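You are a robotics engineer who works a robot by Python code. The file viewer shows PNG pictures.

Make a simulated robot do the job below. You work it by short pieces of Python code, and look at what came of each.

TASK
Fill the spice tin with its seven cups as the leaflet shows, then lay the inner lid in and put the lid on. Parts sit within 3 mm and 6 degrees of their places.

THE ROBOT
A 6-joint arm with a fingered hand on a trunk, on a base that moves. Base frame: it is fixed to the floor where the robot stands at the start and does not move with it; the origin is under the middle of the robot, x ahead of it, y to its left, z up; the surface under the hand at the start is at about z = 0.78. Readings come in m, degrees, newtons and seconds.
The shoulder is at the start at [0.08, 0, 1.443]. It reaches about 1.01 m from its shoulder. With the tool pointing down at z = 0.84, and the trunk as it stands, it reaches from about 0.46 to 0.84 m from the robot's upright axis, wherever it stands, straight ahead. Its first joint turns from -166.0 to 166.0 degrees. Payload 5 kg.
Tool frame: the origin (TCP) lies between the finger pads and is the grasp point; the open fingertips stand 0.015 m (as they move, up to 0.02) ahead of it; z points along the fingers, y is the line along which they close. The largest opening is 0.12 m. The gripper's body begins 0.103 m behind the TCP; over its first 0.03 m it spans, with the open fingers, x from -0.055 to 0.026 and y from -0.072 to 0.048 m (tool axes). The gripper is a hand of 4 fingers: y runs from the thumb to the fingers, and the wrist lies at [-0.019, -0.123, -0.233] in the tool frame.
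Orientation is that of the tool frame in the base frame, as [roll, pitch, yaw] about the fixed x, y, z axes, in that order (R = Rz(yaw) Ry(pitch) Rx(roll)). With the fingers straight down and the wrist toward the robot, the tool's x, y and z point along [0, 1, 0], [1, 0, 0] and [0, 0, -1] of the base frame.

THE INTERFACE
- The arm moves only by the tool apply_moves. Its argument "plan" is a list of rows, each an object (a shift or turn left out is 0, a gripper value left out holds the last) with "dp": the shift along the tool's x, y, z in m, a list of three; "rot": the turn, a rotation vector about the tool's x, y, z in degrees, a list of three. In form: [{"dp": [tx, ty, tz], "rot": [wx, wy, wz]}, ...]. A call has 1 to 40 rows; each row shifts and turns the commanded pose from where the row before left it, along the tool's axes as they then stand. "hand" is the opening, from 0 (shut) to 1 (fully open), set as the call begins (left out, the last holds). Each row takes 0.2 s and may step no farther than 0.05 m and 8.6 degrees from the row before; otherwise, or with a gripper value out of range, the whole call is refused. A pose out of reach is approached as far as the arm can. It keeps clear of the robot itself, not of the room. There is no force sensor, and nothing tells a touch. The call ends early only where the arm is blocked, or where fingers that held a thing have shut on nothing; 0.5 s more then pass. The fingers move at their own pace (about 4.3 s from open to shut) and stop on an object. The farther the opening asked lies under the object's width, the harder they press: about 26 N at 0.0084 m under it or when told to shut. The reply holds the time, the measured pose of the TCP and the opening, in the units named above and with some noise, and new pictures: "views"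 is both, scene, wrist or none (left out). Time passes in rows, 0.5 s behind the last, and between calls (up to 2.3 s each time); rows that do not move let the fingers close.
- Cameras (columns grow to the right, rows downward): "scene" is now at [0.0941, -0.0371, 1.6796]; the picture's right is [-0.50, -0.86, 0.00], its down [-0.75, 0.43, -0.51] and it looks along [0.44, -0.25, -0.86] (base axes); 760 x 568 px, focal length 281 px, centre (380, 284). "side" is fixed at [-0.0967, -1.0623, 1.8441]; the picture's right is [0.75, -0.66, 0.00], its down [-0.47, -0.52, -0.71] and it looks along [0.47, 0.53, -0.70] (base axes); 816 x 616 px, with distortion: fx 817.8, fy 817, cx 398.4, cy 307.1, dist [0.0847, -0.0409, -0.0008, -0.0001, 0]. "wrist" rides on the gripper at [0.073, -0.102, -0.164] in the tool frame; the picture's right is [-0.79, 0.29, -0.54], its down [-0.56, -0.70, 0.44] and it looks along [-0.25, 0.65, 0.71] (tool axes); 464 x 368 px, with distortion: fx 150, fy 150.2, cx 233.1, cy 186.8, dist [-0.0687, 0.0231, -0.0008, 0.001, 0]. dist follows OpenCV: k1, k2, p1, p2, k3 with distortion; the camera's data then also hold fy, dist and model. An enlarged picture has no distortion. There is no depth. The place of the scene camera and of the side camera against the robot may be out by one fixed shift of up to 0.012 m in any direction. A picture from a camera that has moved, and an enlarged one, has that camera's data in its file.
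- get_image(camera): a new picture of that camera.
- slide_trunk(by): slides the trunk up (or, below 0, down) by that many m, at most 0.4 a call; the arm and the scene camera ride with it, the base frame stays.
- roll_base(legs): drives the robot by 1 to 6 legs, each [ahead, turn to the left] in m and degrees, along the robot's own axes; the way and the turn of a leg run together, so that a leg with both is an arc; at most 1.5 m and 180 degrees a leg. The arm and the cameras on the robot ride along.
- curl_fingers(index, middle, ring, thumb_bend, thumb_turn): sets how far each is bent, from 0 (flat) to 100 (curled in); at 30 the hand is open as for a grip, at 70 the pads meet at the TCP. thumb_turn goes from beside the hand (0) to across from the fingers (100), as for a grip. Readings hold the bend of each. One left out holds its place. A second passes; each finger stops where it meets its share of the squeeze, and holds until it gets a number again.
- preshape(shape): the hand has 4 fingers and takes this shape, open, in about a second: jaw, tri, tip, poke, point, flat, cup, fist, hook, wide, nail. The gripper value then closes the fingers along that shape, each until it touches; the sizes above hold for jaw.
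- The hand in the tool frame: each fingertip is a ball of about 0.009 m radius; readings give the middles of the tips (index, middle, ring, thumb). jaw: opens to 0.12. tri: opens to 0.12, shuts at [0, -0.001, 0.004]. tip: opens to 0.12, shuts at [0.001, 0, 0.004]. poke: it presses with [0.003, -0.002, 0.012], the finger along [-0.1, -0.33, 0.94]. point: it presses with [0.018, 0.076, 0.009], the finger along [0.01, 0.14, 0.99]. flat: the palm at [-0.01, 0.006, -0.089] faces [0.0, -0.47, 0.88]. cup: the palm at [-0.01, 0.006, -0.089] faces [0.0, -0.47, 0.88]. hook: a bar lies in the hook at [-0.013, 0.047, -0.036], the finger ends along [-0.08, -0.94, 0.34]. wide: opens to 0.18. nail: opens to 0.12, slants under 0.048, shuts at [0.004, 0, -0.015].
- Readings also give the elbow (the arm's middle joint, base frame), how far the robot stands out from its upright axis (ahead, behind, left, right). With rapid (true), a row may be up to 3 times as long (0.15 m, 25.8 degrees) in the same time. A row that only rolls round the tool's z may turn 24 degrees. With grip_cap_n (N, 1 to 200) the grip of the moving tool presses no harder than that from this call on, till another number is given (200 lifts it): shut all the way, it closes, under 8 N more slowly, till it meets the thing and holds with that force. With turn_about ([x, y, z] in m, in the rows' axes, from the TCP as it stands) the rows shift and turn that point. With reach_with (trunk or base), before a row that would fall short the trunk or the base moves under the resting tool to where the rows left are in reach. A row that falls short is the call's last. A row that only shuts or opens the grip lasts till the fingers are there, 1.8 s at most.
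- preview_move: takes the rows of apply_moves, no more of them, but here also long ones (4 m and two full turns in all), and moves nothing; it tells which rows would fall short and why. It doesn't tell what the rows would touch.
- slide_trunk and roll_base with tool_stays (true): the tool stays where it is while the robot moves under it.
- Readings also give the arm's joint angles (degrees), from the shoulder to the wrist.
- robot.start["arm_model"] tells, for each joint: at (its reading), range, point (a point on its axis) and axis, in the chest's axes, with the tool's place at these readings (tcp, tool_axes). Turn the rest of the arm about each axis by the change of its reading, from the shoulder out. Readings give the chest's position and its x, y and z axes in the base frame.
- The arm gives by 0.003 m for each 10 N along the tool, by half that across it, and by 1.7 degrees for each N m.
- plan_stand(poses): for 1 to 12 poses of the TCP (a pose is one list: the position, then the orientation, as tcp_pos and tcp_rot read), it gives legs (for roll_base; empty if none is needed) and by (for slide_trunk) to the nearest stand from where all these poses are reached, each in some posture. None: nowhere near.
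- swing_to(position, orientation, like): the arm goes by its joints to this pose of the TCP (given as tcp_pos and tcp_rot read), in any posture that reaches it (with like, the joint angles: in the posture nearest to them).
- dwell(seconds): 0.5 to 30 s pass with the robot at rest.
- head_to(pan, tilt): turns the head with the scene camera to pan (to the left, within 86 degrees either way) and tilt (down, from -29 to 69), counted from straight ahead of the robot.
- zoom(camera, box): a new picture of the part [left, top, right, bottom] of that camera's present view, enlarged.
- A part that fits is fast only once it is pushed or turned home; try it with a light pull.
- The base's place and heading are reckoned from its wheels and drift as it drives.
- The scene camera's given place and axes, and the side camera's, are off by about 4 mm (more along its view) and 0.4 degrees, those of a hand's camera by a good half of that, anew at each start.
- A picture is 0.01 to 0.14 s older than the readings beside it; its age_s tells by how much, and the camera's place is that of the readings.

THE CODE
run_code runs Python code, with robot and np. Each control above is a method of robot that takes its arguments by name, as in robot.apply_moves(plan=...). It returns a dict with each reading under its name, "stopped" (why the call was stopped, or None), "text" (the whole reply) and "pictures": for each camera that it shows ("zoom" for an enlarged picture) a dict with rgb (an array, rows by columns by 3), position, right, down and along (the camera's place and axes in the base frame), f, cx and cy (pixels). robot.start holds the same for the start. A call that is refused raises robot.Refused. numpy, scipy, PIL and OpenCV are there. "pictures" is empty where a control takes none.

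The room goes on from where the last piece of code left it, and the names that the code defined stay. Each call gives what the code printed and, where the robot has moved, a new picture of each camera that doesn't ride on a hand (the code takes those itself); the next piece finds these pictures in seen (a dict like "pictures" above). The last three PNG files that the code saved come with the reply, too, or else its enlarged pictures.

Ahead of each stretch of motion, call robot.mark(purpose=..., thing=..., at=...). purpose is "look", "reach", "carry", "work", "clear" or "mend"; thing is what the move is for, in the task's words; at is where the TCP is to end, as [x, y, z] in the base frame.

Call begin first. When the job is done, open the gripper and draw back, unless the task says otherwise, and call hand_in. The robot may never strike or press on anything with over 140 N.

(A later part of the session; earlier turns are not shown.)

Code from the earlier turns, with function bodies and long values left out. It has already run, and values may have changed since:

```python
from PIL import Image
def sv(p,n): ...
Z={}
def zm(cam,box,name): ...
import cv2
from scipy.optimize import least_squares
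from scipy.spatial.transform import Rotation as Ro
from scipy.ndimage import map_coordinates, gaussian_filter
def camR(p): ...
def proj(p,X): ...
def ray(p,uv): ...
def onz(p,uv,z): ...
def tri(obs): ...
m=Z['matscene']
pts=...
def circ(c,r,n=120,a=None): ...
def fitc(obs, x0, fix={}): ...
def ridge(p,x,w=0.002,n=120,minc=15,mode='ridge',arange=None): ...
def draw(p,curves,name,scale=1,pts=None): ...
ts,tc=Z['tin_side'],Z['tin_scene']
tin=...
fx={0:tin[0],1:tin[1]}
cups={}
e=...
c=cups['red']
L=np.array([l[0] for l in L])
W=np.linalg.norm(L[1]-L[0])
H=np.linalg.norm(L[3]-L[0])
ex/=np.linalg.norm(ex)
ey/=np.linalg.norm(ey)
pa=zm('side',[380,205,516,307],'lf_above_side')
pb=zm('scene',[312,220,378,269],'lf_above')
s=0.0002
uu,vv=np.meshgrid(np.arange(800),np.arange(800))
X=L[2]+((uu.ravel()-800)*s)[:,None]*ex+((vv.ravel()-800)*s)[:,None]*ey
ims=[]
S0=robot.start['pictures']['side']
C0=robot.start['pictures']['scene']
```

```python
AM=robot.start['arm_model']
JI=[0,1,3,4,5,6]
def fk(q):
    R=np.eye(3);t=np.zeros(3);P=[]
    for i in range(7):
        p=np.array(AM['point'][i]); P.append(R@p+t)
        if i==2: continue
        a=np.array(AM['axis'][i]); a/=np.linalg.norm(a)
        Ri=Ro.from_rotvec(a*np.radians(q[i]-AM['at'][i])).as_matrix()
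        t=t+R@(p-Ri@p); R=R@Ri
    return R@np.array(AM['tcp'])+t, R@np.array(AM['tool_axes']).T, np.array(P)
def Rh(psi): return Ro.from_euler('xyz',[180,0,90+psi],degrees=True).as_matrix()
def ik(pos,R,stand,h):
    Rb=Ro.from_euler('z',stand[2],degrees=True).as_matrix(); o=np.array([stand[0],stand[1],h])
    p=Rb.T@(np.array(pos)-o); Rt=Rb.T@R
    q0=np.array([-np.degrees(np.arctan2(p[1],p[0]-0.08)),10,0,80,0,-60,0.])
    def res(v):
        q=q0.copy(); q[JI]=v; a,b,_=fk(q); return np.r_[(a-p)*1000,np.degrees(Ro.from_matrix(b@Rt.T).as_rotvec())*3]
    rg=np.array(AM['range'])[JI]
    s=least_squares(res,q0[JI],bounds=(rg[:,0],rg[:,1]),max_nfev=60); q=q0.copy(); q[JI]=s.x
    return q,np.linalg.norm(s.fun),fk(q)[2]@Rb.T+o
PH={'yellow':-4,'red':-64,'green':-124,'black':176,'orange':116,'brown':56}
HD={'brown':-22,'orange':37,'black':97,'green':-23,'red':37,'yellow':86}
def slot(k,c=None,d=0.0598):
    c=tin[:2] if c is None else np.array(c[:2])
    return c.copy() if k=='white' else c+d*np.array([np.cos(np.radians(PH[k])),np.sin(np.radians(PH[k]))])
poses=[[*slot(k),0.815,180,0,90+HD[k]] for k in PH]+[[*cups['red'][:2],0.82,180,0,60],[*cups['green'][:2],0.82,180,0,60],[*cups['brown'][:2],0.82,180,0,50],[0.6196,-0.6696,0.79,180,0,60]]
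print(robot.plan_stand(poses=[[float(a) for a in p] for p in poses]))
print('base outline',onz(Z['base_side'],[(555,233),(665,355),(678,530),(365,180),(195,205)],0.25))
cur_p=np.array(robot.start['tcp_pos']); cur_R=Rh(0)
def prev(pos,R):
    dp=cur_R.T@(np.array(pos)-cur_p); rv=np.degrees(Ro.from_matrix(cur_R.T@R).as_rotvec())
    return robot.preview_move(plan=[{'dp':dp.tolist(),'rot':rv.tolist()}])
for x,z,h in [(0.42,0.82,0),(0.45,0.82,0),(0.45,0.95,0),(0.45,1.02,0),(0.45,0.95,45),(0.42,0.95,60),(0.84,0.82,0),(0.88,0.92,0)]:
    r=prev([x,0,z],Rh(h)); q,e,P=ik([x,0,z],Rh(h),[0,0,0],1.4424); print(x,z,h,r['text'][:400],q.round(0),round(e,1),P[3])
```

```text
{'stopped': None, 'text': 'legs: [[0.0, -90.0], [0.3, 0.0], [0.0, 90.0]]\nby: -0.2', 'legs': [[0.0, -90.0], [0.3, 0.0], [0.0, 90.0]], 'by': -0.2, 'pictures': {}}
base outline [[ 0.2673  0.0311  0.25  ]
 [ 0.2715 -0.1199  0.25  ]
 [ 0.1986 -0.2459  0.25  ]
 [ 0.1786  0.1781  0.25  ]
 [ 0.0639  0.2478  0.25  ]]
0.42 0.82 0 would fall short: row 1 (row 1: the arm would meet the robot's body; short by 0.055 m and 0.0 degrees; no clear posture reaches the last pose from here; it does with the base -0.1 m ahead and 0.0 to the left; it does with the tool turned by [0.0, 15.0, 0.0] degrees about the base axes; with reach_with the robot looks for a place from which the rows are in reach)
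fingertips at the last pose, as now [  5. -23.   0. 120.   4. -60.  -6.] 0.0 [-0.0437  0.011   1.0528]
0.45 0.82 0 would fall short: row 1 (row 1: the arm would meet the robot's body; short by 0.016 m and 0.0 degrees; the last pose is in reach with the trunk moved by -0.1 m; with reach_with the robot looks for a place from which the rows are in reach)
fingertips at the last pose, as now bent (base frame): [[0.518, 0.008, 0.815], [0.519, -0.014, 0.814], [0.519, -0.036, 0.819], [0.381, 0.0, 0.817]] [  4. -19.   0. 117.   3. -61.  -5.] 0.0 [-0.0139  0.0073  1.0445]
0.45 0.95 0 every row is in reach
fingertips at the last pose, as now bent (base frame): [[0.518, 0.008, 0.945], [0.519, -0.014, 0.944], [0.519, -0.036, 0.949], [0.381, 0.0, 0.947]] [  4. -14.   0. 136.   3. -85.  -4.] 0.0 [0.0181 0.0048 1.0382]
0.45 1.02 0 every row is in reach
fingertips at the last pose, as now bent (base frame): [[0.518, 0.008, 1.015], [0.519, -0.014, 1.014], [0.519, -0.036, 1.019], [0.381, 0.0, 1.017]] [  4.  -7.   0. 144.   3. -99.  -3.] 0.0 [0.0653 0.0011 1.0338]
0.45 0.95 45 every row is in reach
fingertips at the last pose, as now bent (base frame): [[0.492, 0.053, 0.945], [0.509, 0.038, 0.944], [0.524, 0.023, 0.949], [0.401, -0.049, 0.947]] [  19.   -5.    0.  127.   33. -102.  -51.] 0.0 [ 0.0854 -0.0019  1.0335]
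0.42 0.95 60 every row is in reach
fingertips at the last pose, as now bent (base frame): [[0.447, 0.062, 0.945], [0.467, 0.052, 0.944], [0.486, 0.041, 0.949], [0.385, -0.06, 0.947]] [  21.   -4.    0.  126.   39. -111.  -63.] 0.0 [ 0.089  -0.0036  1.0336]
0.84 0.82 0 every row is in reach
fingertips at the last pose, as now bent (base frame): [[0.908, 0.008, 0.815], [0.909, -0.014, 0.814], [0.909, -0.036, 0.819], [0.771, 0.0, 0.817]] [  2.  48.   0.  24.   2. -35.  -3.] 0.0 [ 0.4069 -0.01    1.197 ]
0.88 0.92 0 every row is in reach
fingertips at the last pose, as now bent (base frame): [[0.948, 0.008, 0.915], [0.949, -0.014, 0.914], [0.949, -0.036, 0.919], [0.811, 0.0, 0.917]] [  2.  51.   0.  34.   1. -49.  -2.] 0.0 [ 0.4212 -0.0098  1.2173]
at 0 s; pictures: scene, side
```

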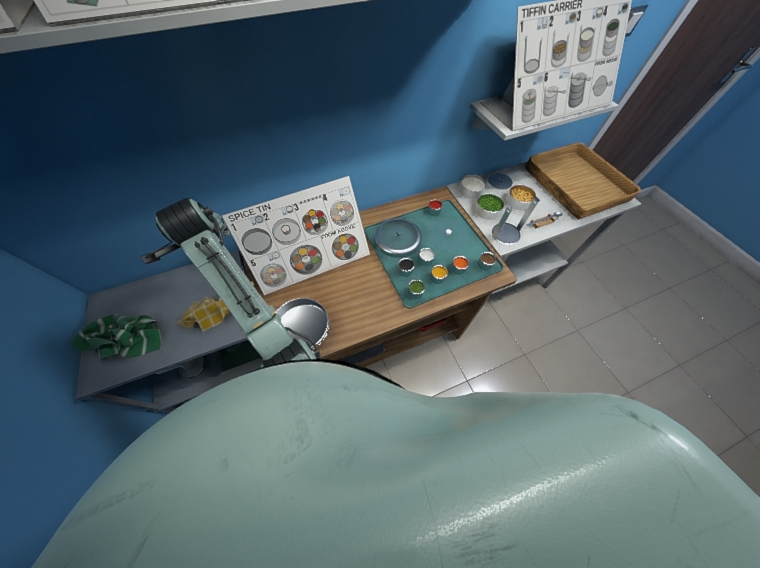

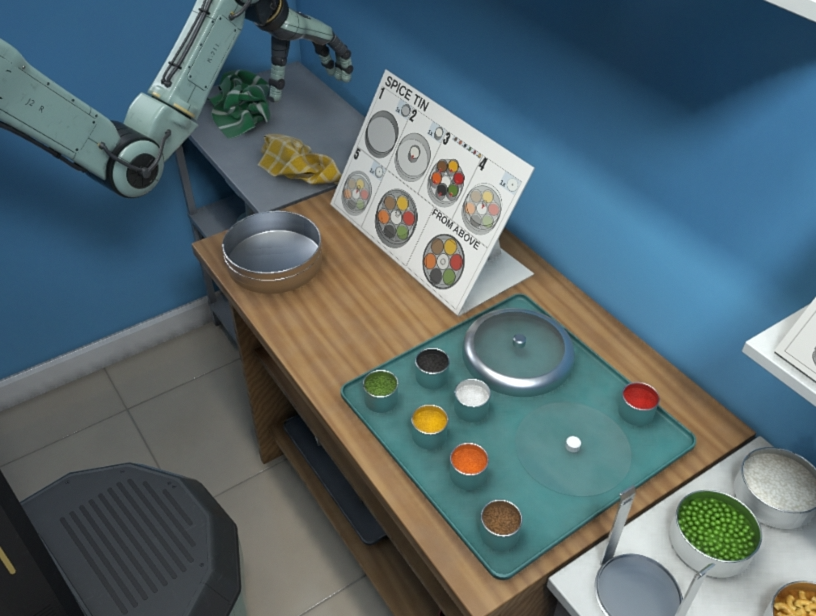

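```python
stand=[0,-0.27,-25]; hh=1.4424-0.12
T=[(k+' slot',[*slot(k),z],HD[k]) for k in PH for z in (0.815,0.9)]+[(k,[*cups[k][:2],z],h) for k,h in [('white',-20),('brown',-35),('orange',0),('black',45),('green',-23),('red',-20),('yellow',45)] for z in (0.82,0.9)]+[('inner',[0.62,-0.67,0.79],-20),('lid',[0.704,-0.477,0.81],-10),('mid',[0.5,-0.3,0.9],30)]
for n,p,h in T:
    q,e,P=ik(p,Rh(h),stand,hh); print(n,np.round(p,3),h,q.round(0),round(e,1),P[3].round(2))
print('tiffin handle',tri([(S0,(627,492)),(Z['matscene'],(716,78))]))
print('shelf corner',tri([(S0,(745,345)),(C0,(505,135))]))
zm('wrist',[110,275,234,368],'w0_tin');zm('wrist',[180,215,340,335],'w0_leaf');zm('wrist',[170,150,330,290],'w0_hand');
```

```text
yellow slot [0.591 0.008 0.815] 86 [-45.  28.   0.  79.  33. -91. -61.] 0.0 [ 0.29 -0.23  0.98]
yellow slot [0.591 0.008 0.9  ] 86 [ -45.   32.    0.   88.   34. -101.  -54.] 0.0 [ 0.31 -0.22  1.  ]
red slot [ 0.558 -0.041  0.815] 37 [-48.  11.   0. 106.   8. -81. -12.] 0.0 [ 0.18 -0.26  0.93]
red slot [ 0.558 -0.041  0.9  ] 37 [-48.  16.   0. 114.   8. -94. -10.] 0.0 [ 0.21 -0.24  0.94]
green slot [ 0.498 -0.037  0.815] -23 [-69.   9.   0. 108. -34. -99.  56.] 0.0 [ 0.15 -0.23  0.93]
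green slot [ 0.498 -0.037  0.9  ] -23 [ -69.   15.    0.  116.  -36. -110.   48.] 0.0 [ 0.18 -0.2   0.94]
black slot [0.472 0.017 0.815] 97 [-50.  16.   0.  98.  35. -99. -61.] 0.0 [ 0.21 -0.24  0.94]
black slot [0.472 0.017 0.9  ] 97 [ -50.   21.    0.  106.   38. -110.  -53.] 0.0 [ 0.24 -0.23  0.96]
orange slot [0.505 0.066 0.815] 37 [-64.  12.   0. 104.  -1. -79.   2.] 0.0 [ 0.17 -0.23  0.93]
orange slot [0.505 0.066 0.9  ] 37 [-64.  17.   0. 112.  -1. -93.   2.] 0.0 [ 0.2  -0.2   0.95]
brown slot [0.565 0.062 0.815] -22 [-72.  25.   0.  84. -34. -94.  62.] 0.0 [ 0.22 -0.15  0.97]
brown slot [0.565 0.062 0.9  ] -22 [ -72.   29.    0.   93.  -35. -104.   54.] 0.0 [ 0.23 -0.13  0.99]
white [ 0.555 -0.51   0.82 ] -20 [  2.   7.   0. 112.   4. -82.  -6.] 0.0 [ 0.15 -0.34  0.92]
white [ 0.555 -0.51   0.9  ] -20 [  2.  13.   0. 120.   4. -95.  -5.] 0.0 [ 0.18 -0.36  0.93]
brown [ 0.423 -0.697  0.82 ] -35 [ 30.   8.   0. 110.  12. -83. -17.] 0.0 [ 0.13 -0.38  0.93]
brown [ 0.423 -0.697  0.9  ] -35 [ 30.  14.   0. 118.  12. -96. -15.] 0.0 [ 0.15 -0.41  0.94]
orange [ 0.46  -0.597  0.82 ] 0 [ 25.   8.   0. 111.  27. -92. -42.] 0.0 [ 0.13 -0.37  0.92]
orange [ 0.46  -0.597  0.9  ] 0 [  25.   13.    0.  119.   28. -104.  -36.] 0.0 [ 0.16 -0.4   0.93]
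black [ 0.554 -0.417  0.82 ] 45 [   3.   14.    0.  102.   36. -101.  -61.] 0.0 [ 0.2  -0.37  0.94]
black [ 0.554 -0.417  0.9  ] 45 [   3.   19.    0.  109.   38. -111.  -53.] 0.0 [ 0.22 -0.38  0.95]
green [ 0.456 -0.397  0.82 ] -23 [-12. -11.   0. 132.  -6. -84.   8.] 0.0 [ 0.03 -0.29  0.92]
green [ 0.456 -0.397  0.9  ] -23 [ -12.   -4.    0.  141.   -6. -100.    7.] 0.0 [ 0.08 -0.31  0.91]
red [ 0.751 -0.693  0.82 ] -20 [  8.  47.   0.  46.   9. -57. -16.] 0.0 [ 0.34 -0.48  1.07]
red [ 0.751 -0.693  0.9  ] -20 [  8.  48.   0.  58.   8. -70. -14.] 0.0 [ 0.35 -0.48  1.08]
yellow [ 0.466 -0.504  0.82 ] 45 [  18.   12.    0.  106.   40. -110.  -71.] 0.0 [ 0.16 -0.39  0.93]
yellow [ 0.466 -0.504  0.9  ] 45 [  19.   14.    0.  115.   44. -115.  -63.] 16.4 [ 0.17 -0.4   0.94]
inner [ 0.62 -0.67  0.79] -20 [ 14.  25.   0.  80.  12. -70. -19.] 0.0 [ 0.23 -0.43  0.97]
lid [ 0.704 -0.477  0.81 ] -10 [ -6.  24.   0.  85.   5. -73.  -9.] 0.0 [ 0.26 -0.37  0.97]
mid [ 0.5 -0.3  0.9] 30 [ -12.    5.    0.  130.   25. -105.  -30.] 0.0 [ 0.14 -0.32  0.92]
tiffin handle (array([ 0.5104, -0.8195,  0.9436]), array([0.0028, 0.0028]))
shelf corner (array([ 0.653 , -0.8368,  1.1316]), array([0.004, 0.004]))
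at 0 s; pictures: w0_tin.png, w0_leaf.png, w0_hand.png
```

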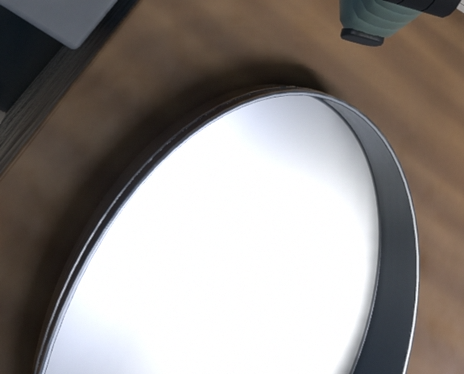

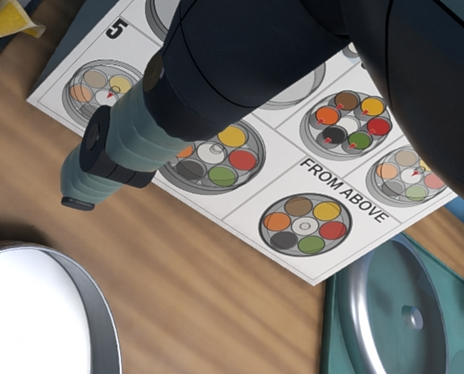

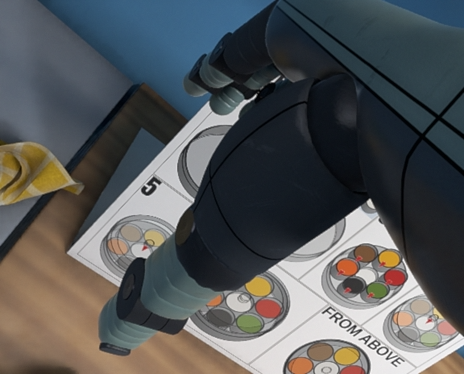

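```python
def pose(r): return np.array(r['tcp_pos']),Ro.from_euler('xyz',r['tcp_rot'],degrees=True).as_matrix()
def tips(r):
    p,R=pose(r); return np.array(r['fingertips'])@R.T+p
def ball(p,c,rad=0.009,n=24):
    d=c-p['position']; d/=np.linalg.norm(d); a=np.cross(d,[0,0,1.]); a/=np.linalg.norm(a); b=np.cross(d,a)
    t=np.linspace(0,2*np.pi,n,endpoint=False); return c+rad*(np.cos(t)[:,None]*a+np.sin(t)[:,None]*b)
p=zm('side',[245,10,381,112],'hand_side6')
draw(p,[ball(p,c) for c in tips(robot.start)],'a.png'); print(proj(p,tips(robot.start)),p['f'])
p=Z['w0_hand']; draw(p,[ball(p,c) for c in tips(robot.start)]+[L],'b.png',2)
p=Z['w0_leaf']; draw(p,[circ(tin,tin[3]),L,[0.704,-0.4767,0.8191]],'c.png',2);
```

```text
[[522.8293 356.2524]
 [568.368  381.4568]
 [610.8305 391.3912]
 [190.076  505.8537]] 4942.1
at 0 s; pictures: a.png, b.png, c.png
```

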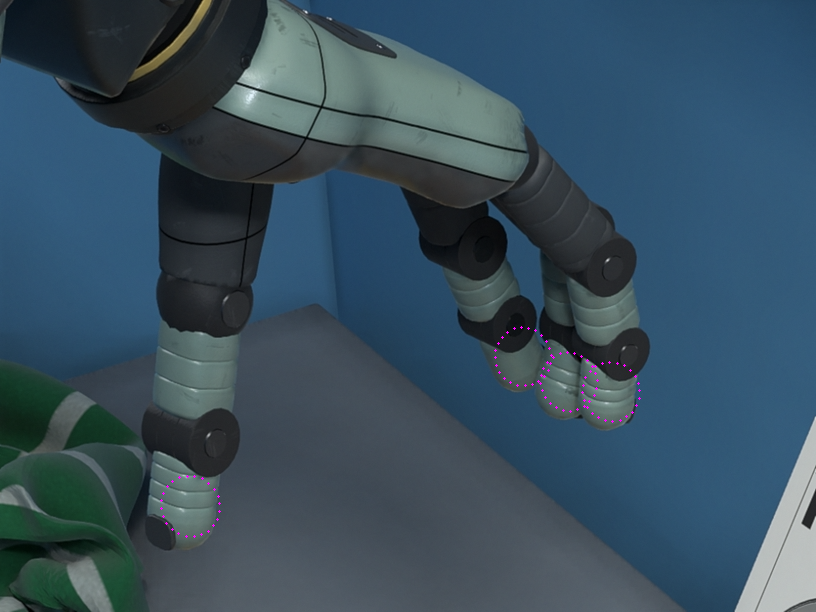

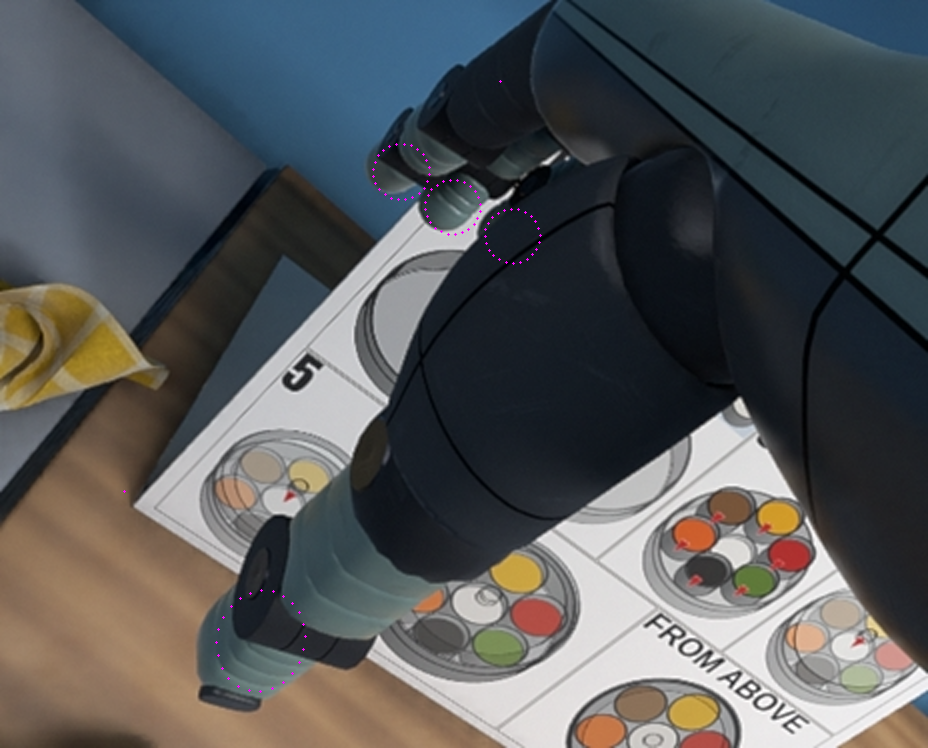

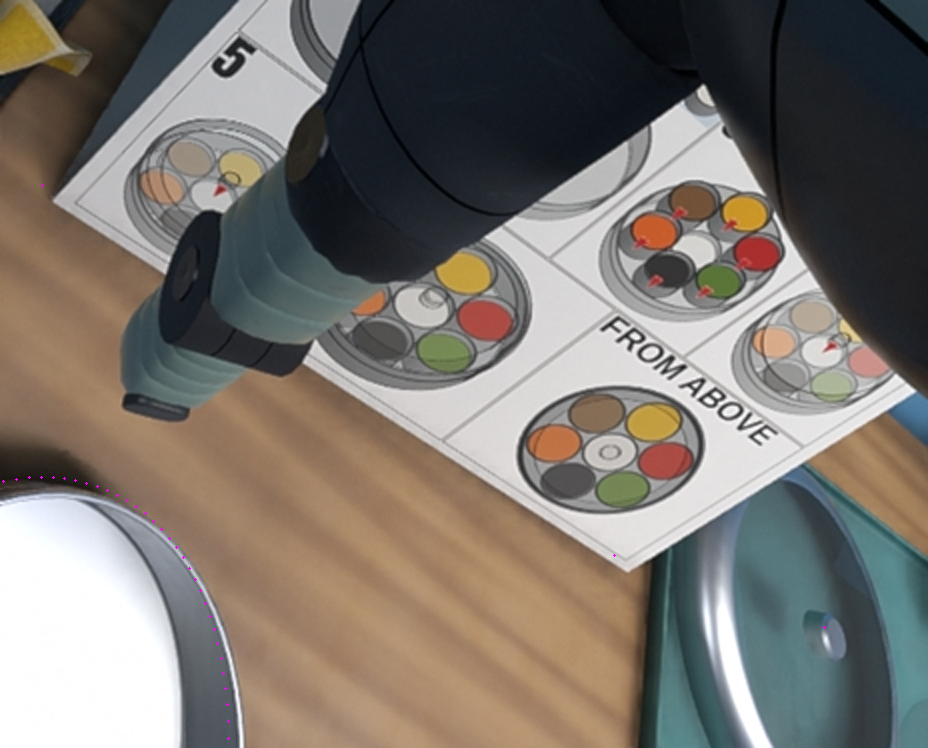

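```python
cur_p=np.array(robot.start['tcp_pos']); cur_R=Rh(0)
LOG=[]
def show(r):
    global last
    last=r; LOG.append({k:v for k,v in r.items() if k not in('pictures',)})
    print({k:r.get(k) for k in ['stopped','t','tcp_pos','tcp_rot','grip_width','bend','fingertips','joint angles']}); print('  cmd',cur_p,'err mm',(np.array(r['tcp_pos'])-cur_p)*1000)
def rows_for(way,v=0.035,w=8.0,blend=0.03,acc=0.012,vend=0.004):
    # way: list of (pos,R); rounded corners, eased start and end
    P=[cur_p.copy()]+[np.array(a,float) for a,_ in way]; Rs=[cur_R]+[b for _,b in way]
    rv=[np.zeros(3)]
    for i in range(1,len(Rs)): rv.append(Ro.from_matrix(Rs[i]@Rs[0].T).as_rotvec())
    k=v/np.radians(w); Q=np.array([np.r_[p,k*r] for p,r in zip(P,rv)])
    D=[Q[0]]
    for i in range(1,len(Q)):
        if i<len(Q)-1:
            a=Q[i]-Q[i-1]; b=Q[i+1]-Q[i]; la=np.linalg.norm(a[:3]); lb=np.linalg.norm(b[:3])
            bl=blend[i-1] if np.ndim(blend) else blend
            A=Q[i]-a*min(0.5,bl/max(la,1e-6)); B=Q[i]+b*min(0.5,bl/max(lb,1e-6))
            D+=list(np.linspace(D[-1],A,100)[1:]); D+=[(1-t)**2*A+2*t*(1-t)*Q[i]+t*t*B for t in np.linspace(0,1,40)[1:]]
        else: D+=list(np.linspace(D[-1],Q[i],100)[1:])
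    D=np.array(D); d=np.diff(D,axis=0); s=np.r_[0,np.cumsum(np.maximum(np.linalg.norm(d[:,:3],axis=1),np.linalg.norm(d[:,3:],axis=1)))]
    n=1
    while True:
        i=np.arange(n); st=np.minimum(v,np.minimum(acc*(i+0.6),vend+acc*0.7*(n-1-i)))
        if st.sum()>=s[-1]: break
        n+=1
    ss=np.cumsum(st)*s[-1]/st.sum(); out=[]; p,R=cur_p,cur_R
    for x in ss:
        q=np.array([np.interp(x,s,D[:,j]) for j in range(6)]); R2=Ro.from_rotvec(q[3:]/k).as_matrix()@Rs[0]
        out.append({'dp':(R.T@(q[:3]-p)).tolist(),'rot':np.degrees(Ro.from_matrix(R.T@R2).as_rotvec()).tolist()}); p,R=q[:3],R2
    return out,p,R
def go(way,hand=None,cap=None,**kw):
    global cur_p,cur_R
    rows,p,R=rows_for(way,**kw)
    t=robot.preview_move(plan=rows)['text']
    if not t.startswith('every row'): print('PREVIEW',t); raise RuntimeError('not in reach')
    a={}
    if hand is not None: a['hand']=float(hand)
    if cap is not None: a['grip_cap_n']=cap
    r=robot.apply_moves(plan=rows,**a); cur_p,cur_R=p,R; print(len(rows),'rows'); show(r)
    if r['stopped']: print(r['text']); raise RuntimeError('stopped')
    return r
robot.mark(purpose='reach',thing='white cup',at=[0.555,-0.51,0.82])
show(robot.preshape(shape='tip'))
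go([([0.60,0.017,1.05],Rh(0))],hand=0.66)
r=robot.roll_base(legs=[[0,-90],[0.27,0],[0,65]]); print(r['text']); last=r
```

```text
{'stopped': None, 't': 0.9, 'tcp_pos': [0.7072, 0.1013, 1.0622], 'tcp_rot': [180.0, 0.0, 90.0], 'grip_width': 0.1161, 'bend': [32.0, 90.0, 94.0, 30.0, 97.0], 'fingertips': [[0.0006, 0.0638, 0.0052], [-0.0121, -0.004, -0.0499], [-0.0326, -0.0085, -0.0634], [0.0002, -0.0697, 0.0022]], 'joint angles': [-9.2, 28.4, 0.0, 102.2, -5.5, -93.9, 7.0]}
  cmd [0.7074 0.1013 1.062 ] err mm [-0.2  0.   0.2]
8 rows
{'stopped': None, 't': 3.0, 'tcp_pos': [0.5986, 0.0157, 1.05], 'tcp_rot': [180.0, 0.0, 90.0], 'grip_width': 0.0811, 'bend': [43.0, 93.0, 95.0, 43.0, 100.0], 'fingertips': [[-0.0003, 0.048, 0.0048], [-0.0119, -0.0046, -0.0568], [-0.0328, -0.0081, -0.0646], [-0.0011, -0.0506, 0.0041]], 'joint angles': [0.5, 14.3, 0.0, 123.3, 0.3, -100.6, -0.3]}
  cmd [0.6   0.017 1.05 ] err mm [-1.4 -1.3  0. ]
t: 12.7
tcp_pos: [0.5889, -0.4748, 1.0501]
tcp_rot: [-180.0, 0.0, 69.0]
grip_width: 0.0811
shape: tip
bend: [43.0, 93.0, 95.0, 43.0, 100.0]
fingertips: [[-0.0003, 0.048, 0.0048], [-0.0117, -0.0041, -0.0557], [-0.0328, -0.0081, -0.0646], [-0.0011, -0.0506, 0.0041]]
joint angles: [0.5, 14.3, 0.0, 123.4, 0.2, -100.7, -0.4]
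elbow: [0.2288, -0.3555, 1.0586]
trunk travel left (down, up): [-0.722, 0.118]
robot x, y, heading: [0.026, -0.2769, -21.1]
stands out: [0.667, 0.296, 0.338, 0.338]
chest position: [0.0251, -0.2755, 1.4436]
chest axes: [[0.9333, -0.359, 0.0001], [0.359, 0.9333, 0.0], [-0.0001, 0.0, 1.0]]
head pan, tilt: [-30.1, 59.5]
at 13 s; pictures: scene, side
```

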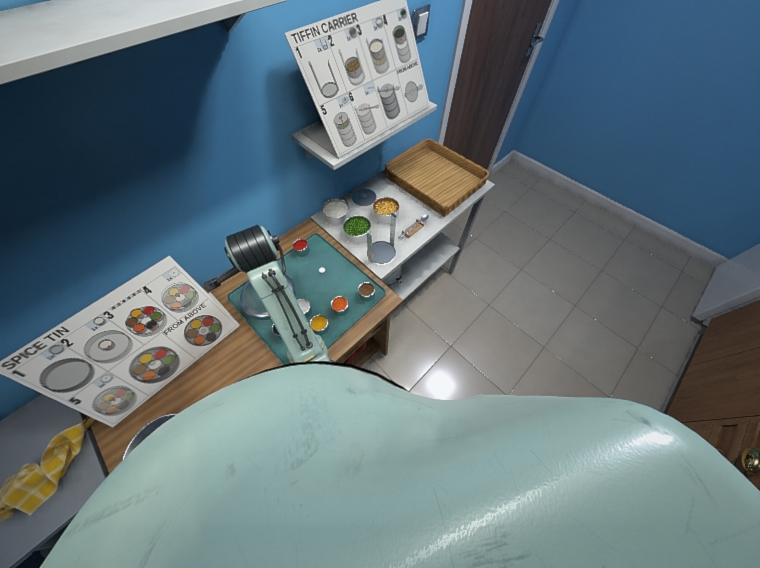

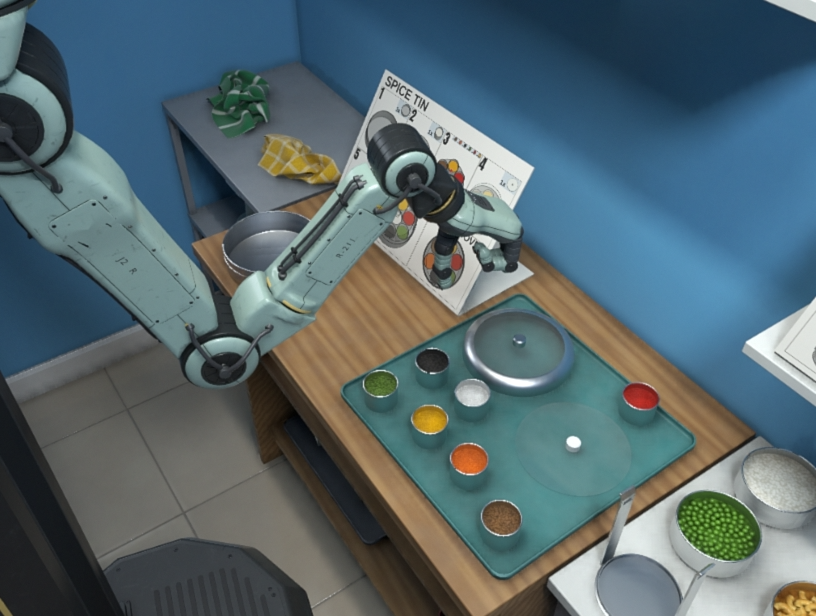

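```python
def zm(cam,box,name,save=True):
    r=robot.zoom(camera=cam,box=[float(b) for b in box]); p=r['pictures']['zoom']; p['cam']=cam; p['r']={k:v for k,v in last.items() if k not in('pictures','text')}; Z[name]=p
    if save: Image.fromarray(p['rgb']).resize((p['rgb'].shape[1]*(2 if cam=='wrist' else 1),p['rgb'].shape[0]*(2 if cam=='wrist' else 1)),Image.BICUBIC).save(name+'.png')
    return p
def gi(cam,name,save=True):
    r=robot.get_image(camera=cam); p=r['pictures'][cam]; p['cam']=cam; p['r']={k:v for k,v in last.items() if k not in('pictures','text')}; Z[name]=p
    if save: Image.fromarray(p['rgb']).resize((p['rgb'].shape[1]*(2 if cam=='wrist' else 1),p['rgb'].shape[0]*(2 if cam=='wrist' else 1)),Image.BICUBIC).save(name+'.png')
    return p
r=robot.get_image(camera='wrist'); print(r.keys(), r['text'])
for i in range(4):
    p=gi('wrist','w1',False); print(p['position'],p['along'])
zm('side',[400,190,536,292],'h1_side',False)
zm('scene',[270,225,397,320],'mat1_scene',False)
zm('wrist',[130,240,290,368],'w1_cups',False)
gi('wrist','w1')
r=robot.slide_trunk(by=-0.11); cur_p,cur_R=pose(r); show(r)
robot.mark(purpose='look',thing='spice tin',at=cur_p.tolist())
r=robot.head_to(pan=45,tilt=60); show(r)
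gi('wrist','w2')
u=proj(S0,cur_p+[0,0,0.04])[0]; zm('side',[u[0]-68,u[1]-51,u[0]+68,u[1]+51],'h2_side');
```

```text
dict_keys(['stopped', 'text', 'taken', 'pictures']) taken
[ 0.5215 -0.37    1.2143] [ 0.5182 -0.4703 -0.7143]
[ 0.5215 -0.37    1.2143] [ 0.5182 -0.4703 -0.7143]
[ 0.5215 -0.37    1.2143] [ 0.5182 -0.4703 -0.7143]
[ 0.5215 -0.37    1.2143] [ 0.5182 -0.4703 -0.7143]
{'stopped': None, 't': 14.6, 'tcp_pos': [0.5892, -0.4745, 0.9413], 'tcp_rot': [-179.9, 0.0, 68.9], 'grip_width': 0.0811, 'bend': [43.0, 93.0, 95.0, 43.0, 100.0], 'fingertips': [[-0.0003, 0.048, 0.0048], [-0.0117, -0.0041, -0.0557], [-0.0328, -0.0081, -0.0646], [-0.0011, -0.0506, 0.0041]], 'joint angles': [0.4, 14.3, 0.0, 123.4, 0.3, -100.7, -0.3]}
  cmd [ 0.5892 -0.4745  0.9413] err mm [0. 0. 0.]
{'stopped': None, 't': 16.5, 'tcp_pos': [0.5888, -0.4742, 0.9406], 'tcp_rot': [-179.9, 0.0, 68.9], 'grip_width': 0.0811, 'bend': [43.0, 93.0, 95.0, 43.0, 100.0], 'fingertips': [[-0.0003, 0.048, 0.0048], [-0.0117, -0.0041, -0.0557], [-0.0328, -0.0081, -0.0646], [-0.0011, -0.0506, 0.0041]], 'joint angles': [0.4, 14.3, 0.0, 123.3, 0.3, -100.7, -0.3]}
  cmd [ 0.5892 -0.4745  0.9413] err mm [-0.4  0.3 -0.7]
at 17 s; pictures: scene, side, w1.png, w2.png, h2_side.png
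```

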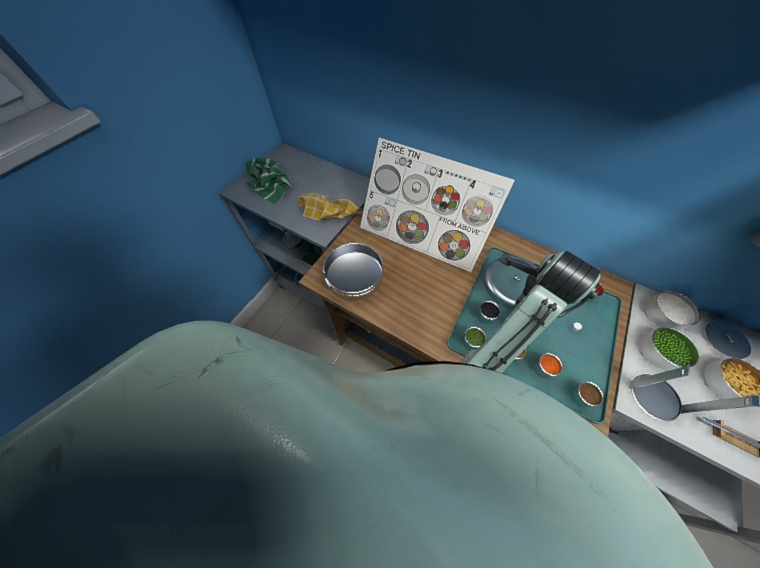

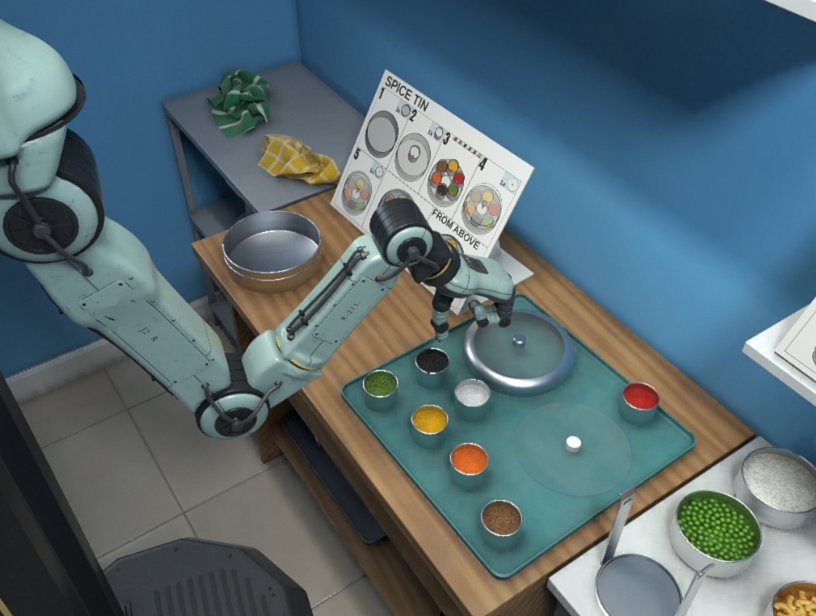

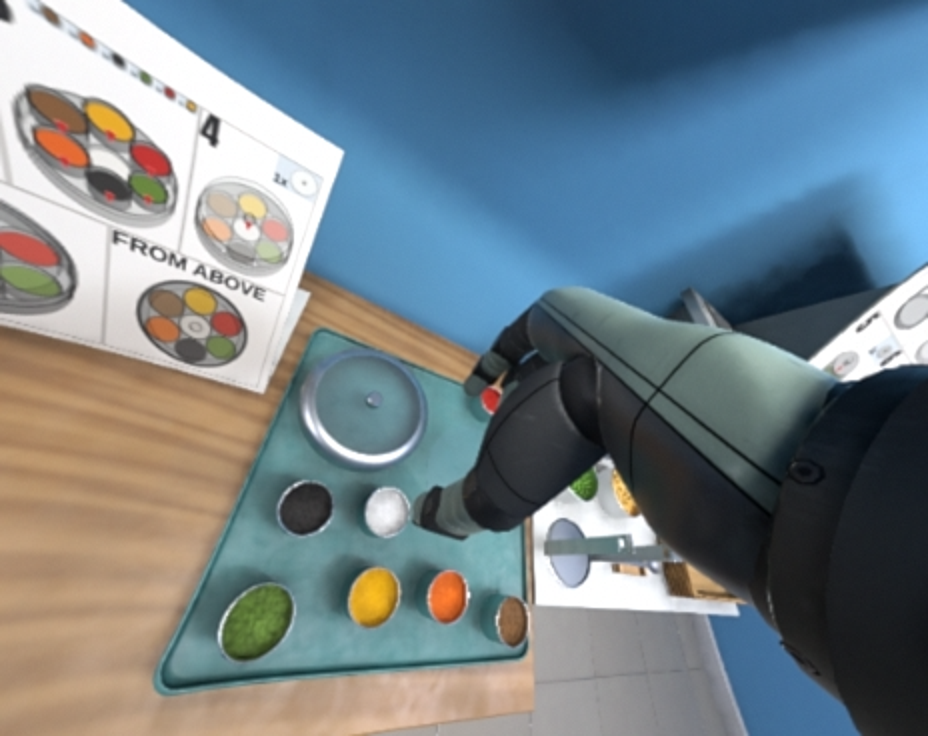

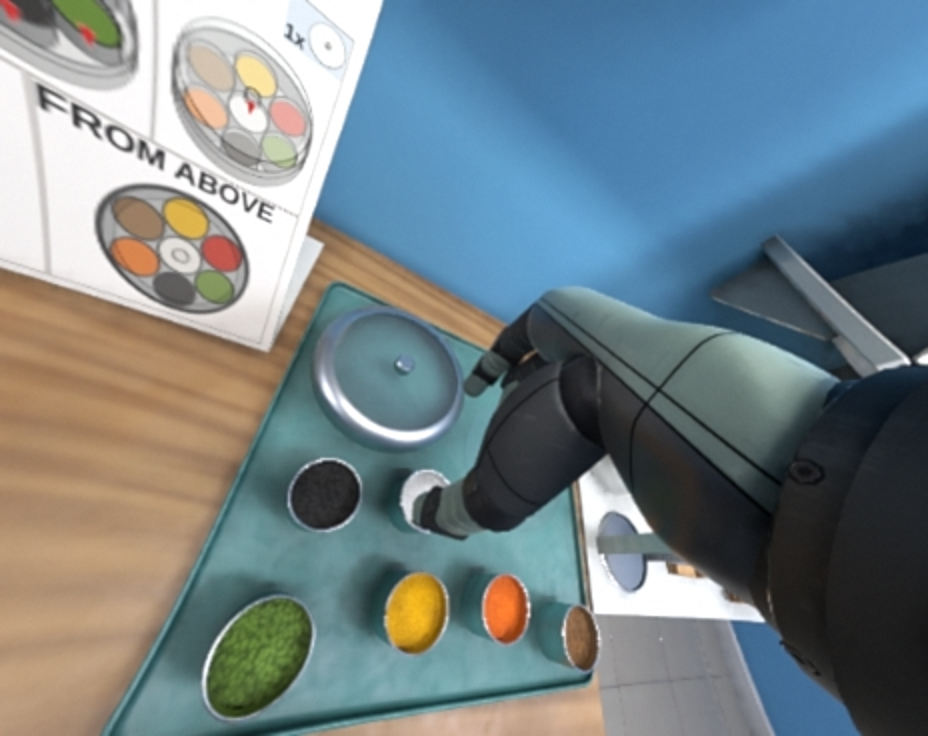

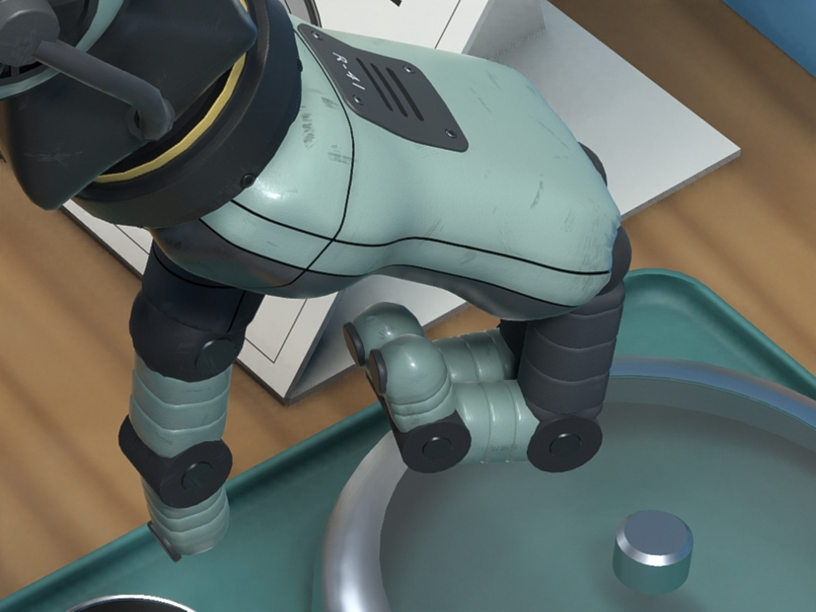

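```python
def zat(cam,X,name,half=None,save=True):
    p=gi(cam,'_tmp',False); u=proj(p,X); h,w=p['rgb'].shape[:2]
    c=(u.min(0)+u.max(0))/2; hw=max((u.max(0)-u.min(0))[0]/2*1.15,(u.max(0)-u.min(0))[1]/2*1.15*w/h,w/12) if half is None else half
    hw=min(hw,w/2); hh=hw*h/w; c=np.clip(c,[hw,hh],[w-hw,h-hh])
    return zm(cam,[c[0]-hw,c[1]-hh,c[0]+hw,c[1]+hh],name,save)
zat('scene',circ(tin,0.1),'c2_tin',save=False)
zat('scene',np.vstack([circ(cups[k],0.04) for k in('green','black')]),'c2_gb',save=False)
zat('scene',np.vstack([circ(cups[k],0.04) for k in('orange','brown')]+[[0.62,-0.67,0.8]]),'c2_ob',save=False)
for k in ['green','black','yellow','orange','brown','white']: zat('wrist',circ(cups[k],0.04),'w2_'+k,save=False)
zat('wrist',circ([0.704,-0.477,0.8],0.11),'w2_lid',save=False)
zat('wrist',np.vstack([circ(c,0.02) for c in tips(last)[[0,3]]]),'w2_tips',save=False)
def mosaic(ims,name,cols=3):
    h=max(i.shape[0] for i in ims); w=max(i.shape[1] for i in ims); n=-(-len(ims)//cols)
    M=np.zeros((h*n,w*cols,3),np.uint8)
    for j,i in enumerate(ims): M[(j//cols)*h:(j//cols)*h+i.shape[0],(j%cols)*w:(j%cols)*w+i.shape[1]]=i
    Image.fromarray(M).save(name)
def dr(p,curves,scale=1,pts=None):
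    im=cv2.resize(p['rgb'],None,fx=scale,fy=scale,interpolation=cv2.INTER_CUBIC).copy()
    for C in curves:
        for u in (proj(p,C)+0.5)*scale-0.5:
            if abs(u).max()<5000: cv2.circle(im,(int(round(u[0])),int(round(u[1]))),1,(255,0,255),-1)
    if pts is not None and len(pts):
        for u in (np.array(pts)+0.5)*scale-0.5: cv2.circle(im,(int(round(u[0])),int(round(u[1]))),1,(0,255,0),-1)
    return im
allc=[circ(c,c[3],40) for c in cups.values()]+[circ(tin,tin[3],60)]
mosaic([dr(Z['w2_'+k],allc) for k in ['green','black','yellow','orange','brown','white']],'a.png')
mosaic([dr(Z[k],allc) for k in ['c2_tin','c2_gb','c2_ob','mat1_scene']],'b.png',2)
mosaic([dr(Z['w2_tips'],[ball(Z['w2_tips'],c) for c in tips(last)],2),dr(Z['w1_cups'],allc,2)],'c.png',2)
```

```text
at 17 s; pictures: a.png, b.png, c.png
```

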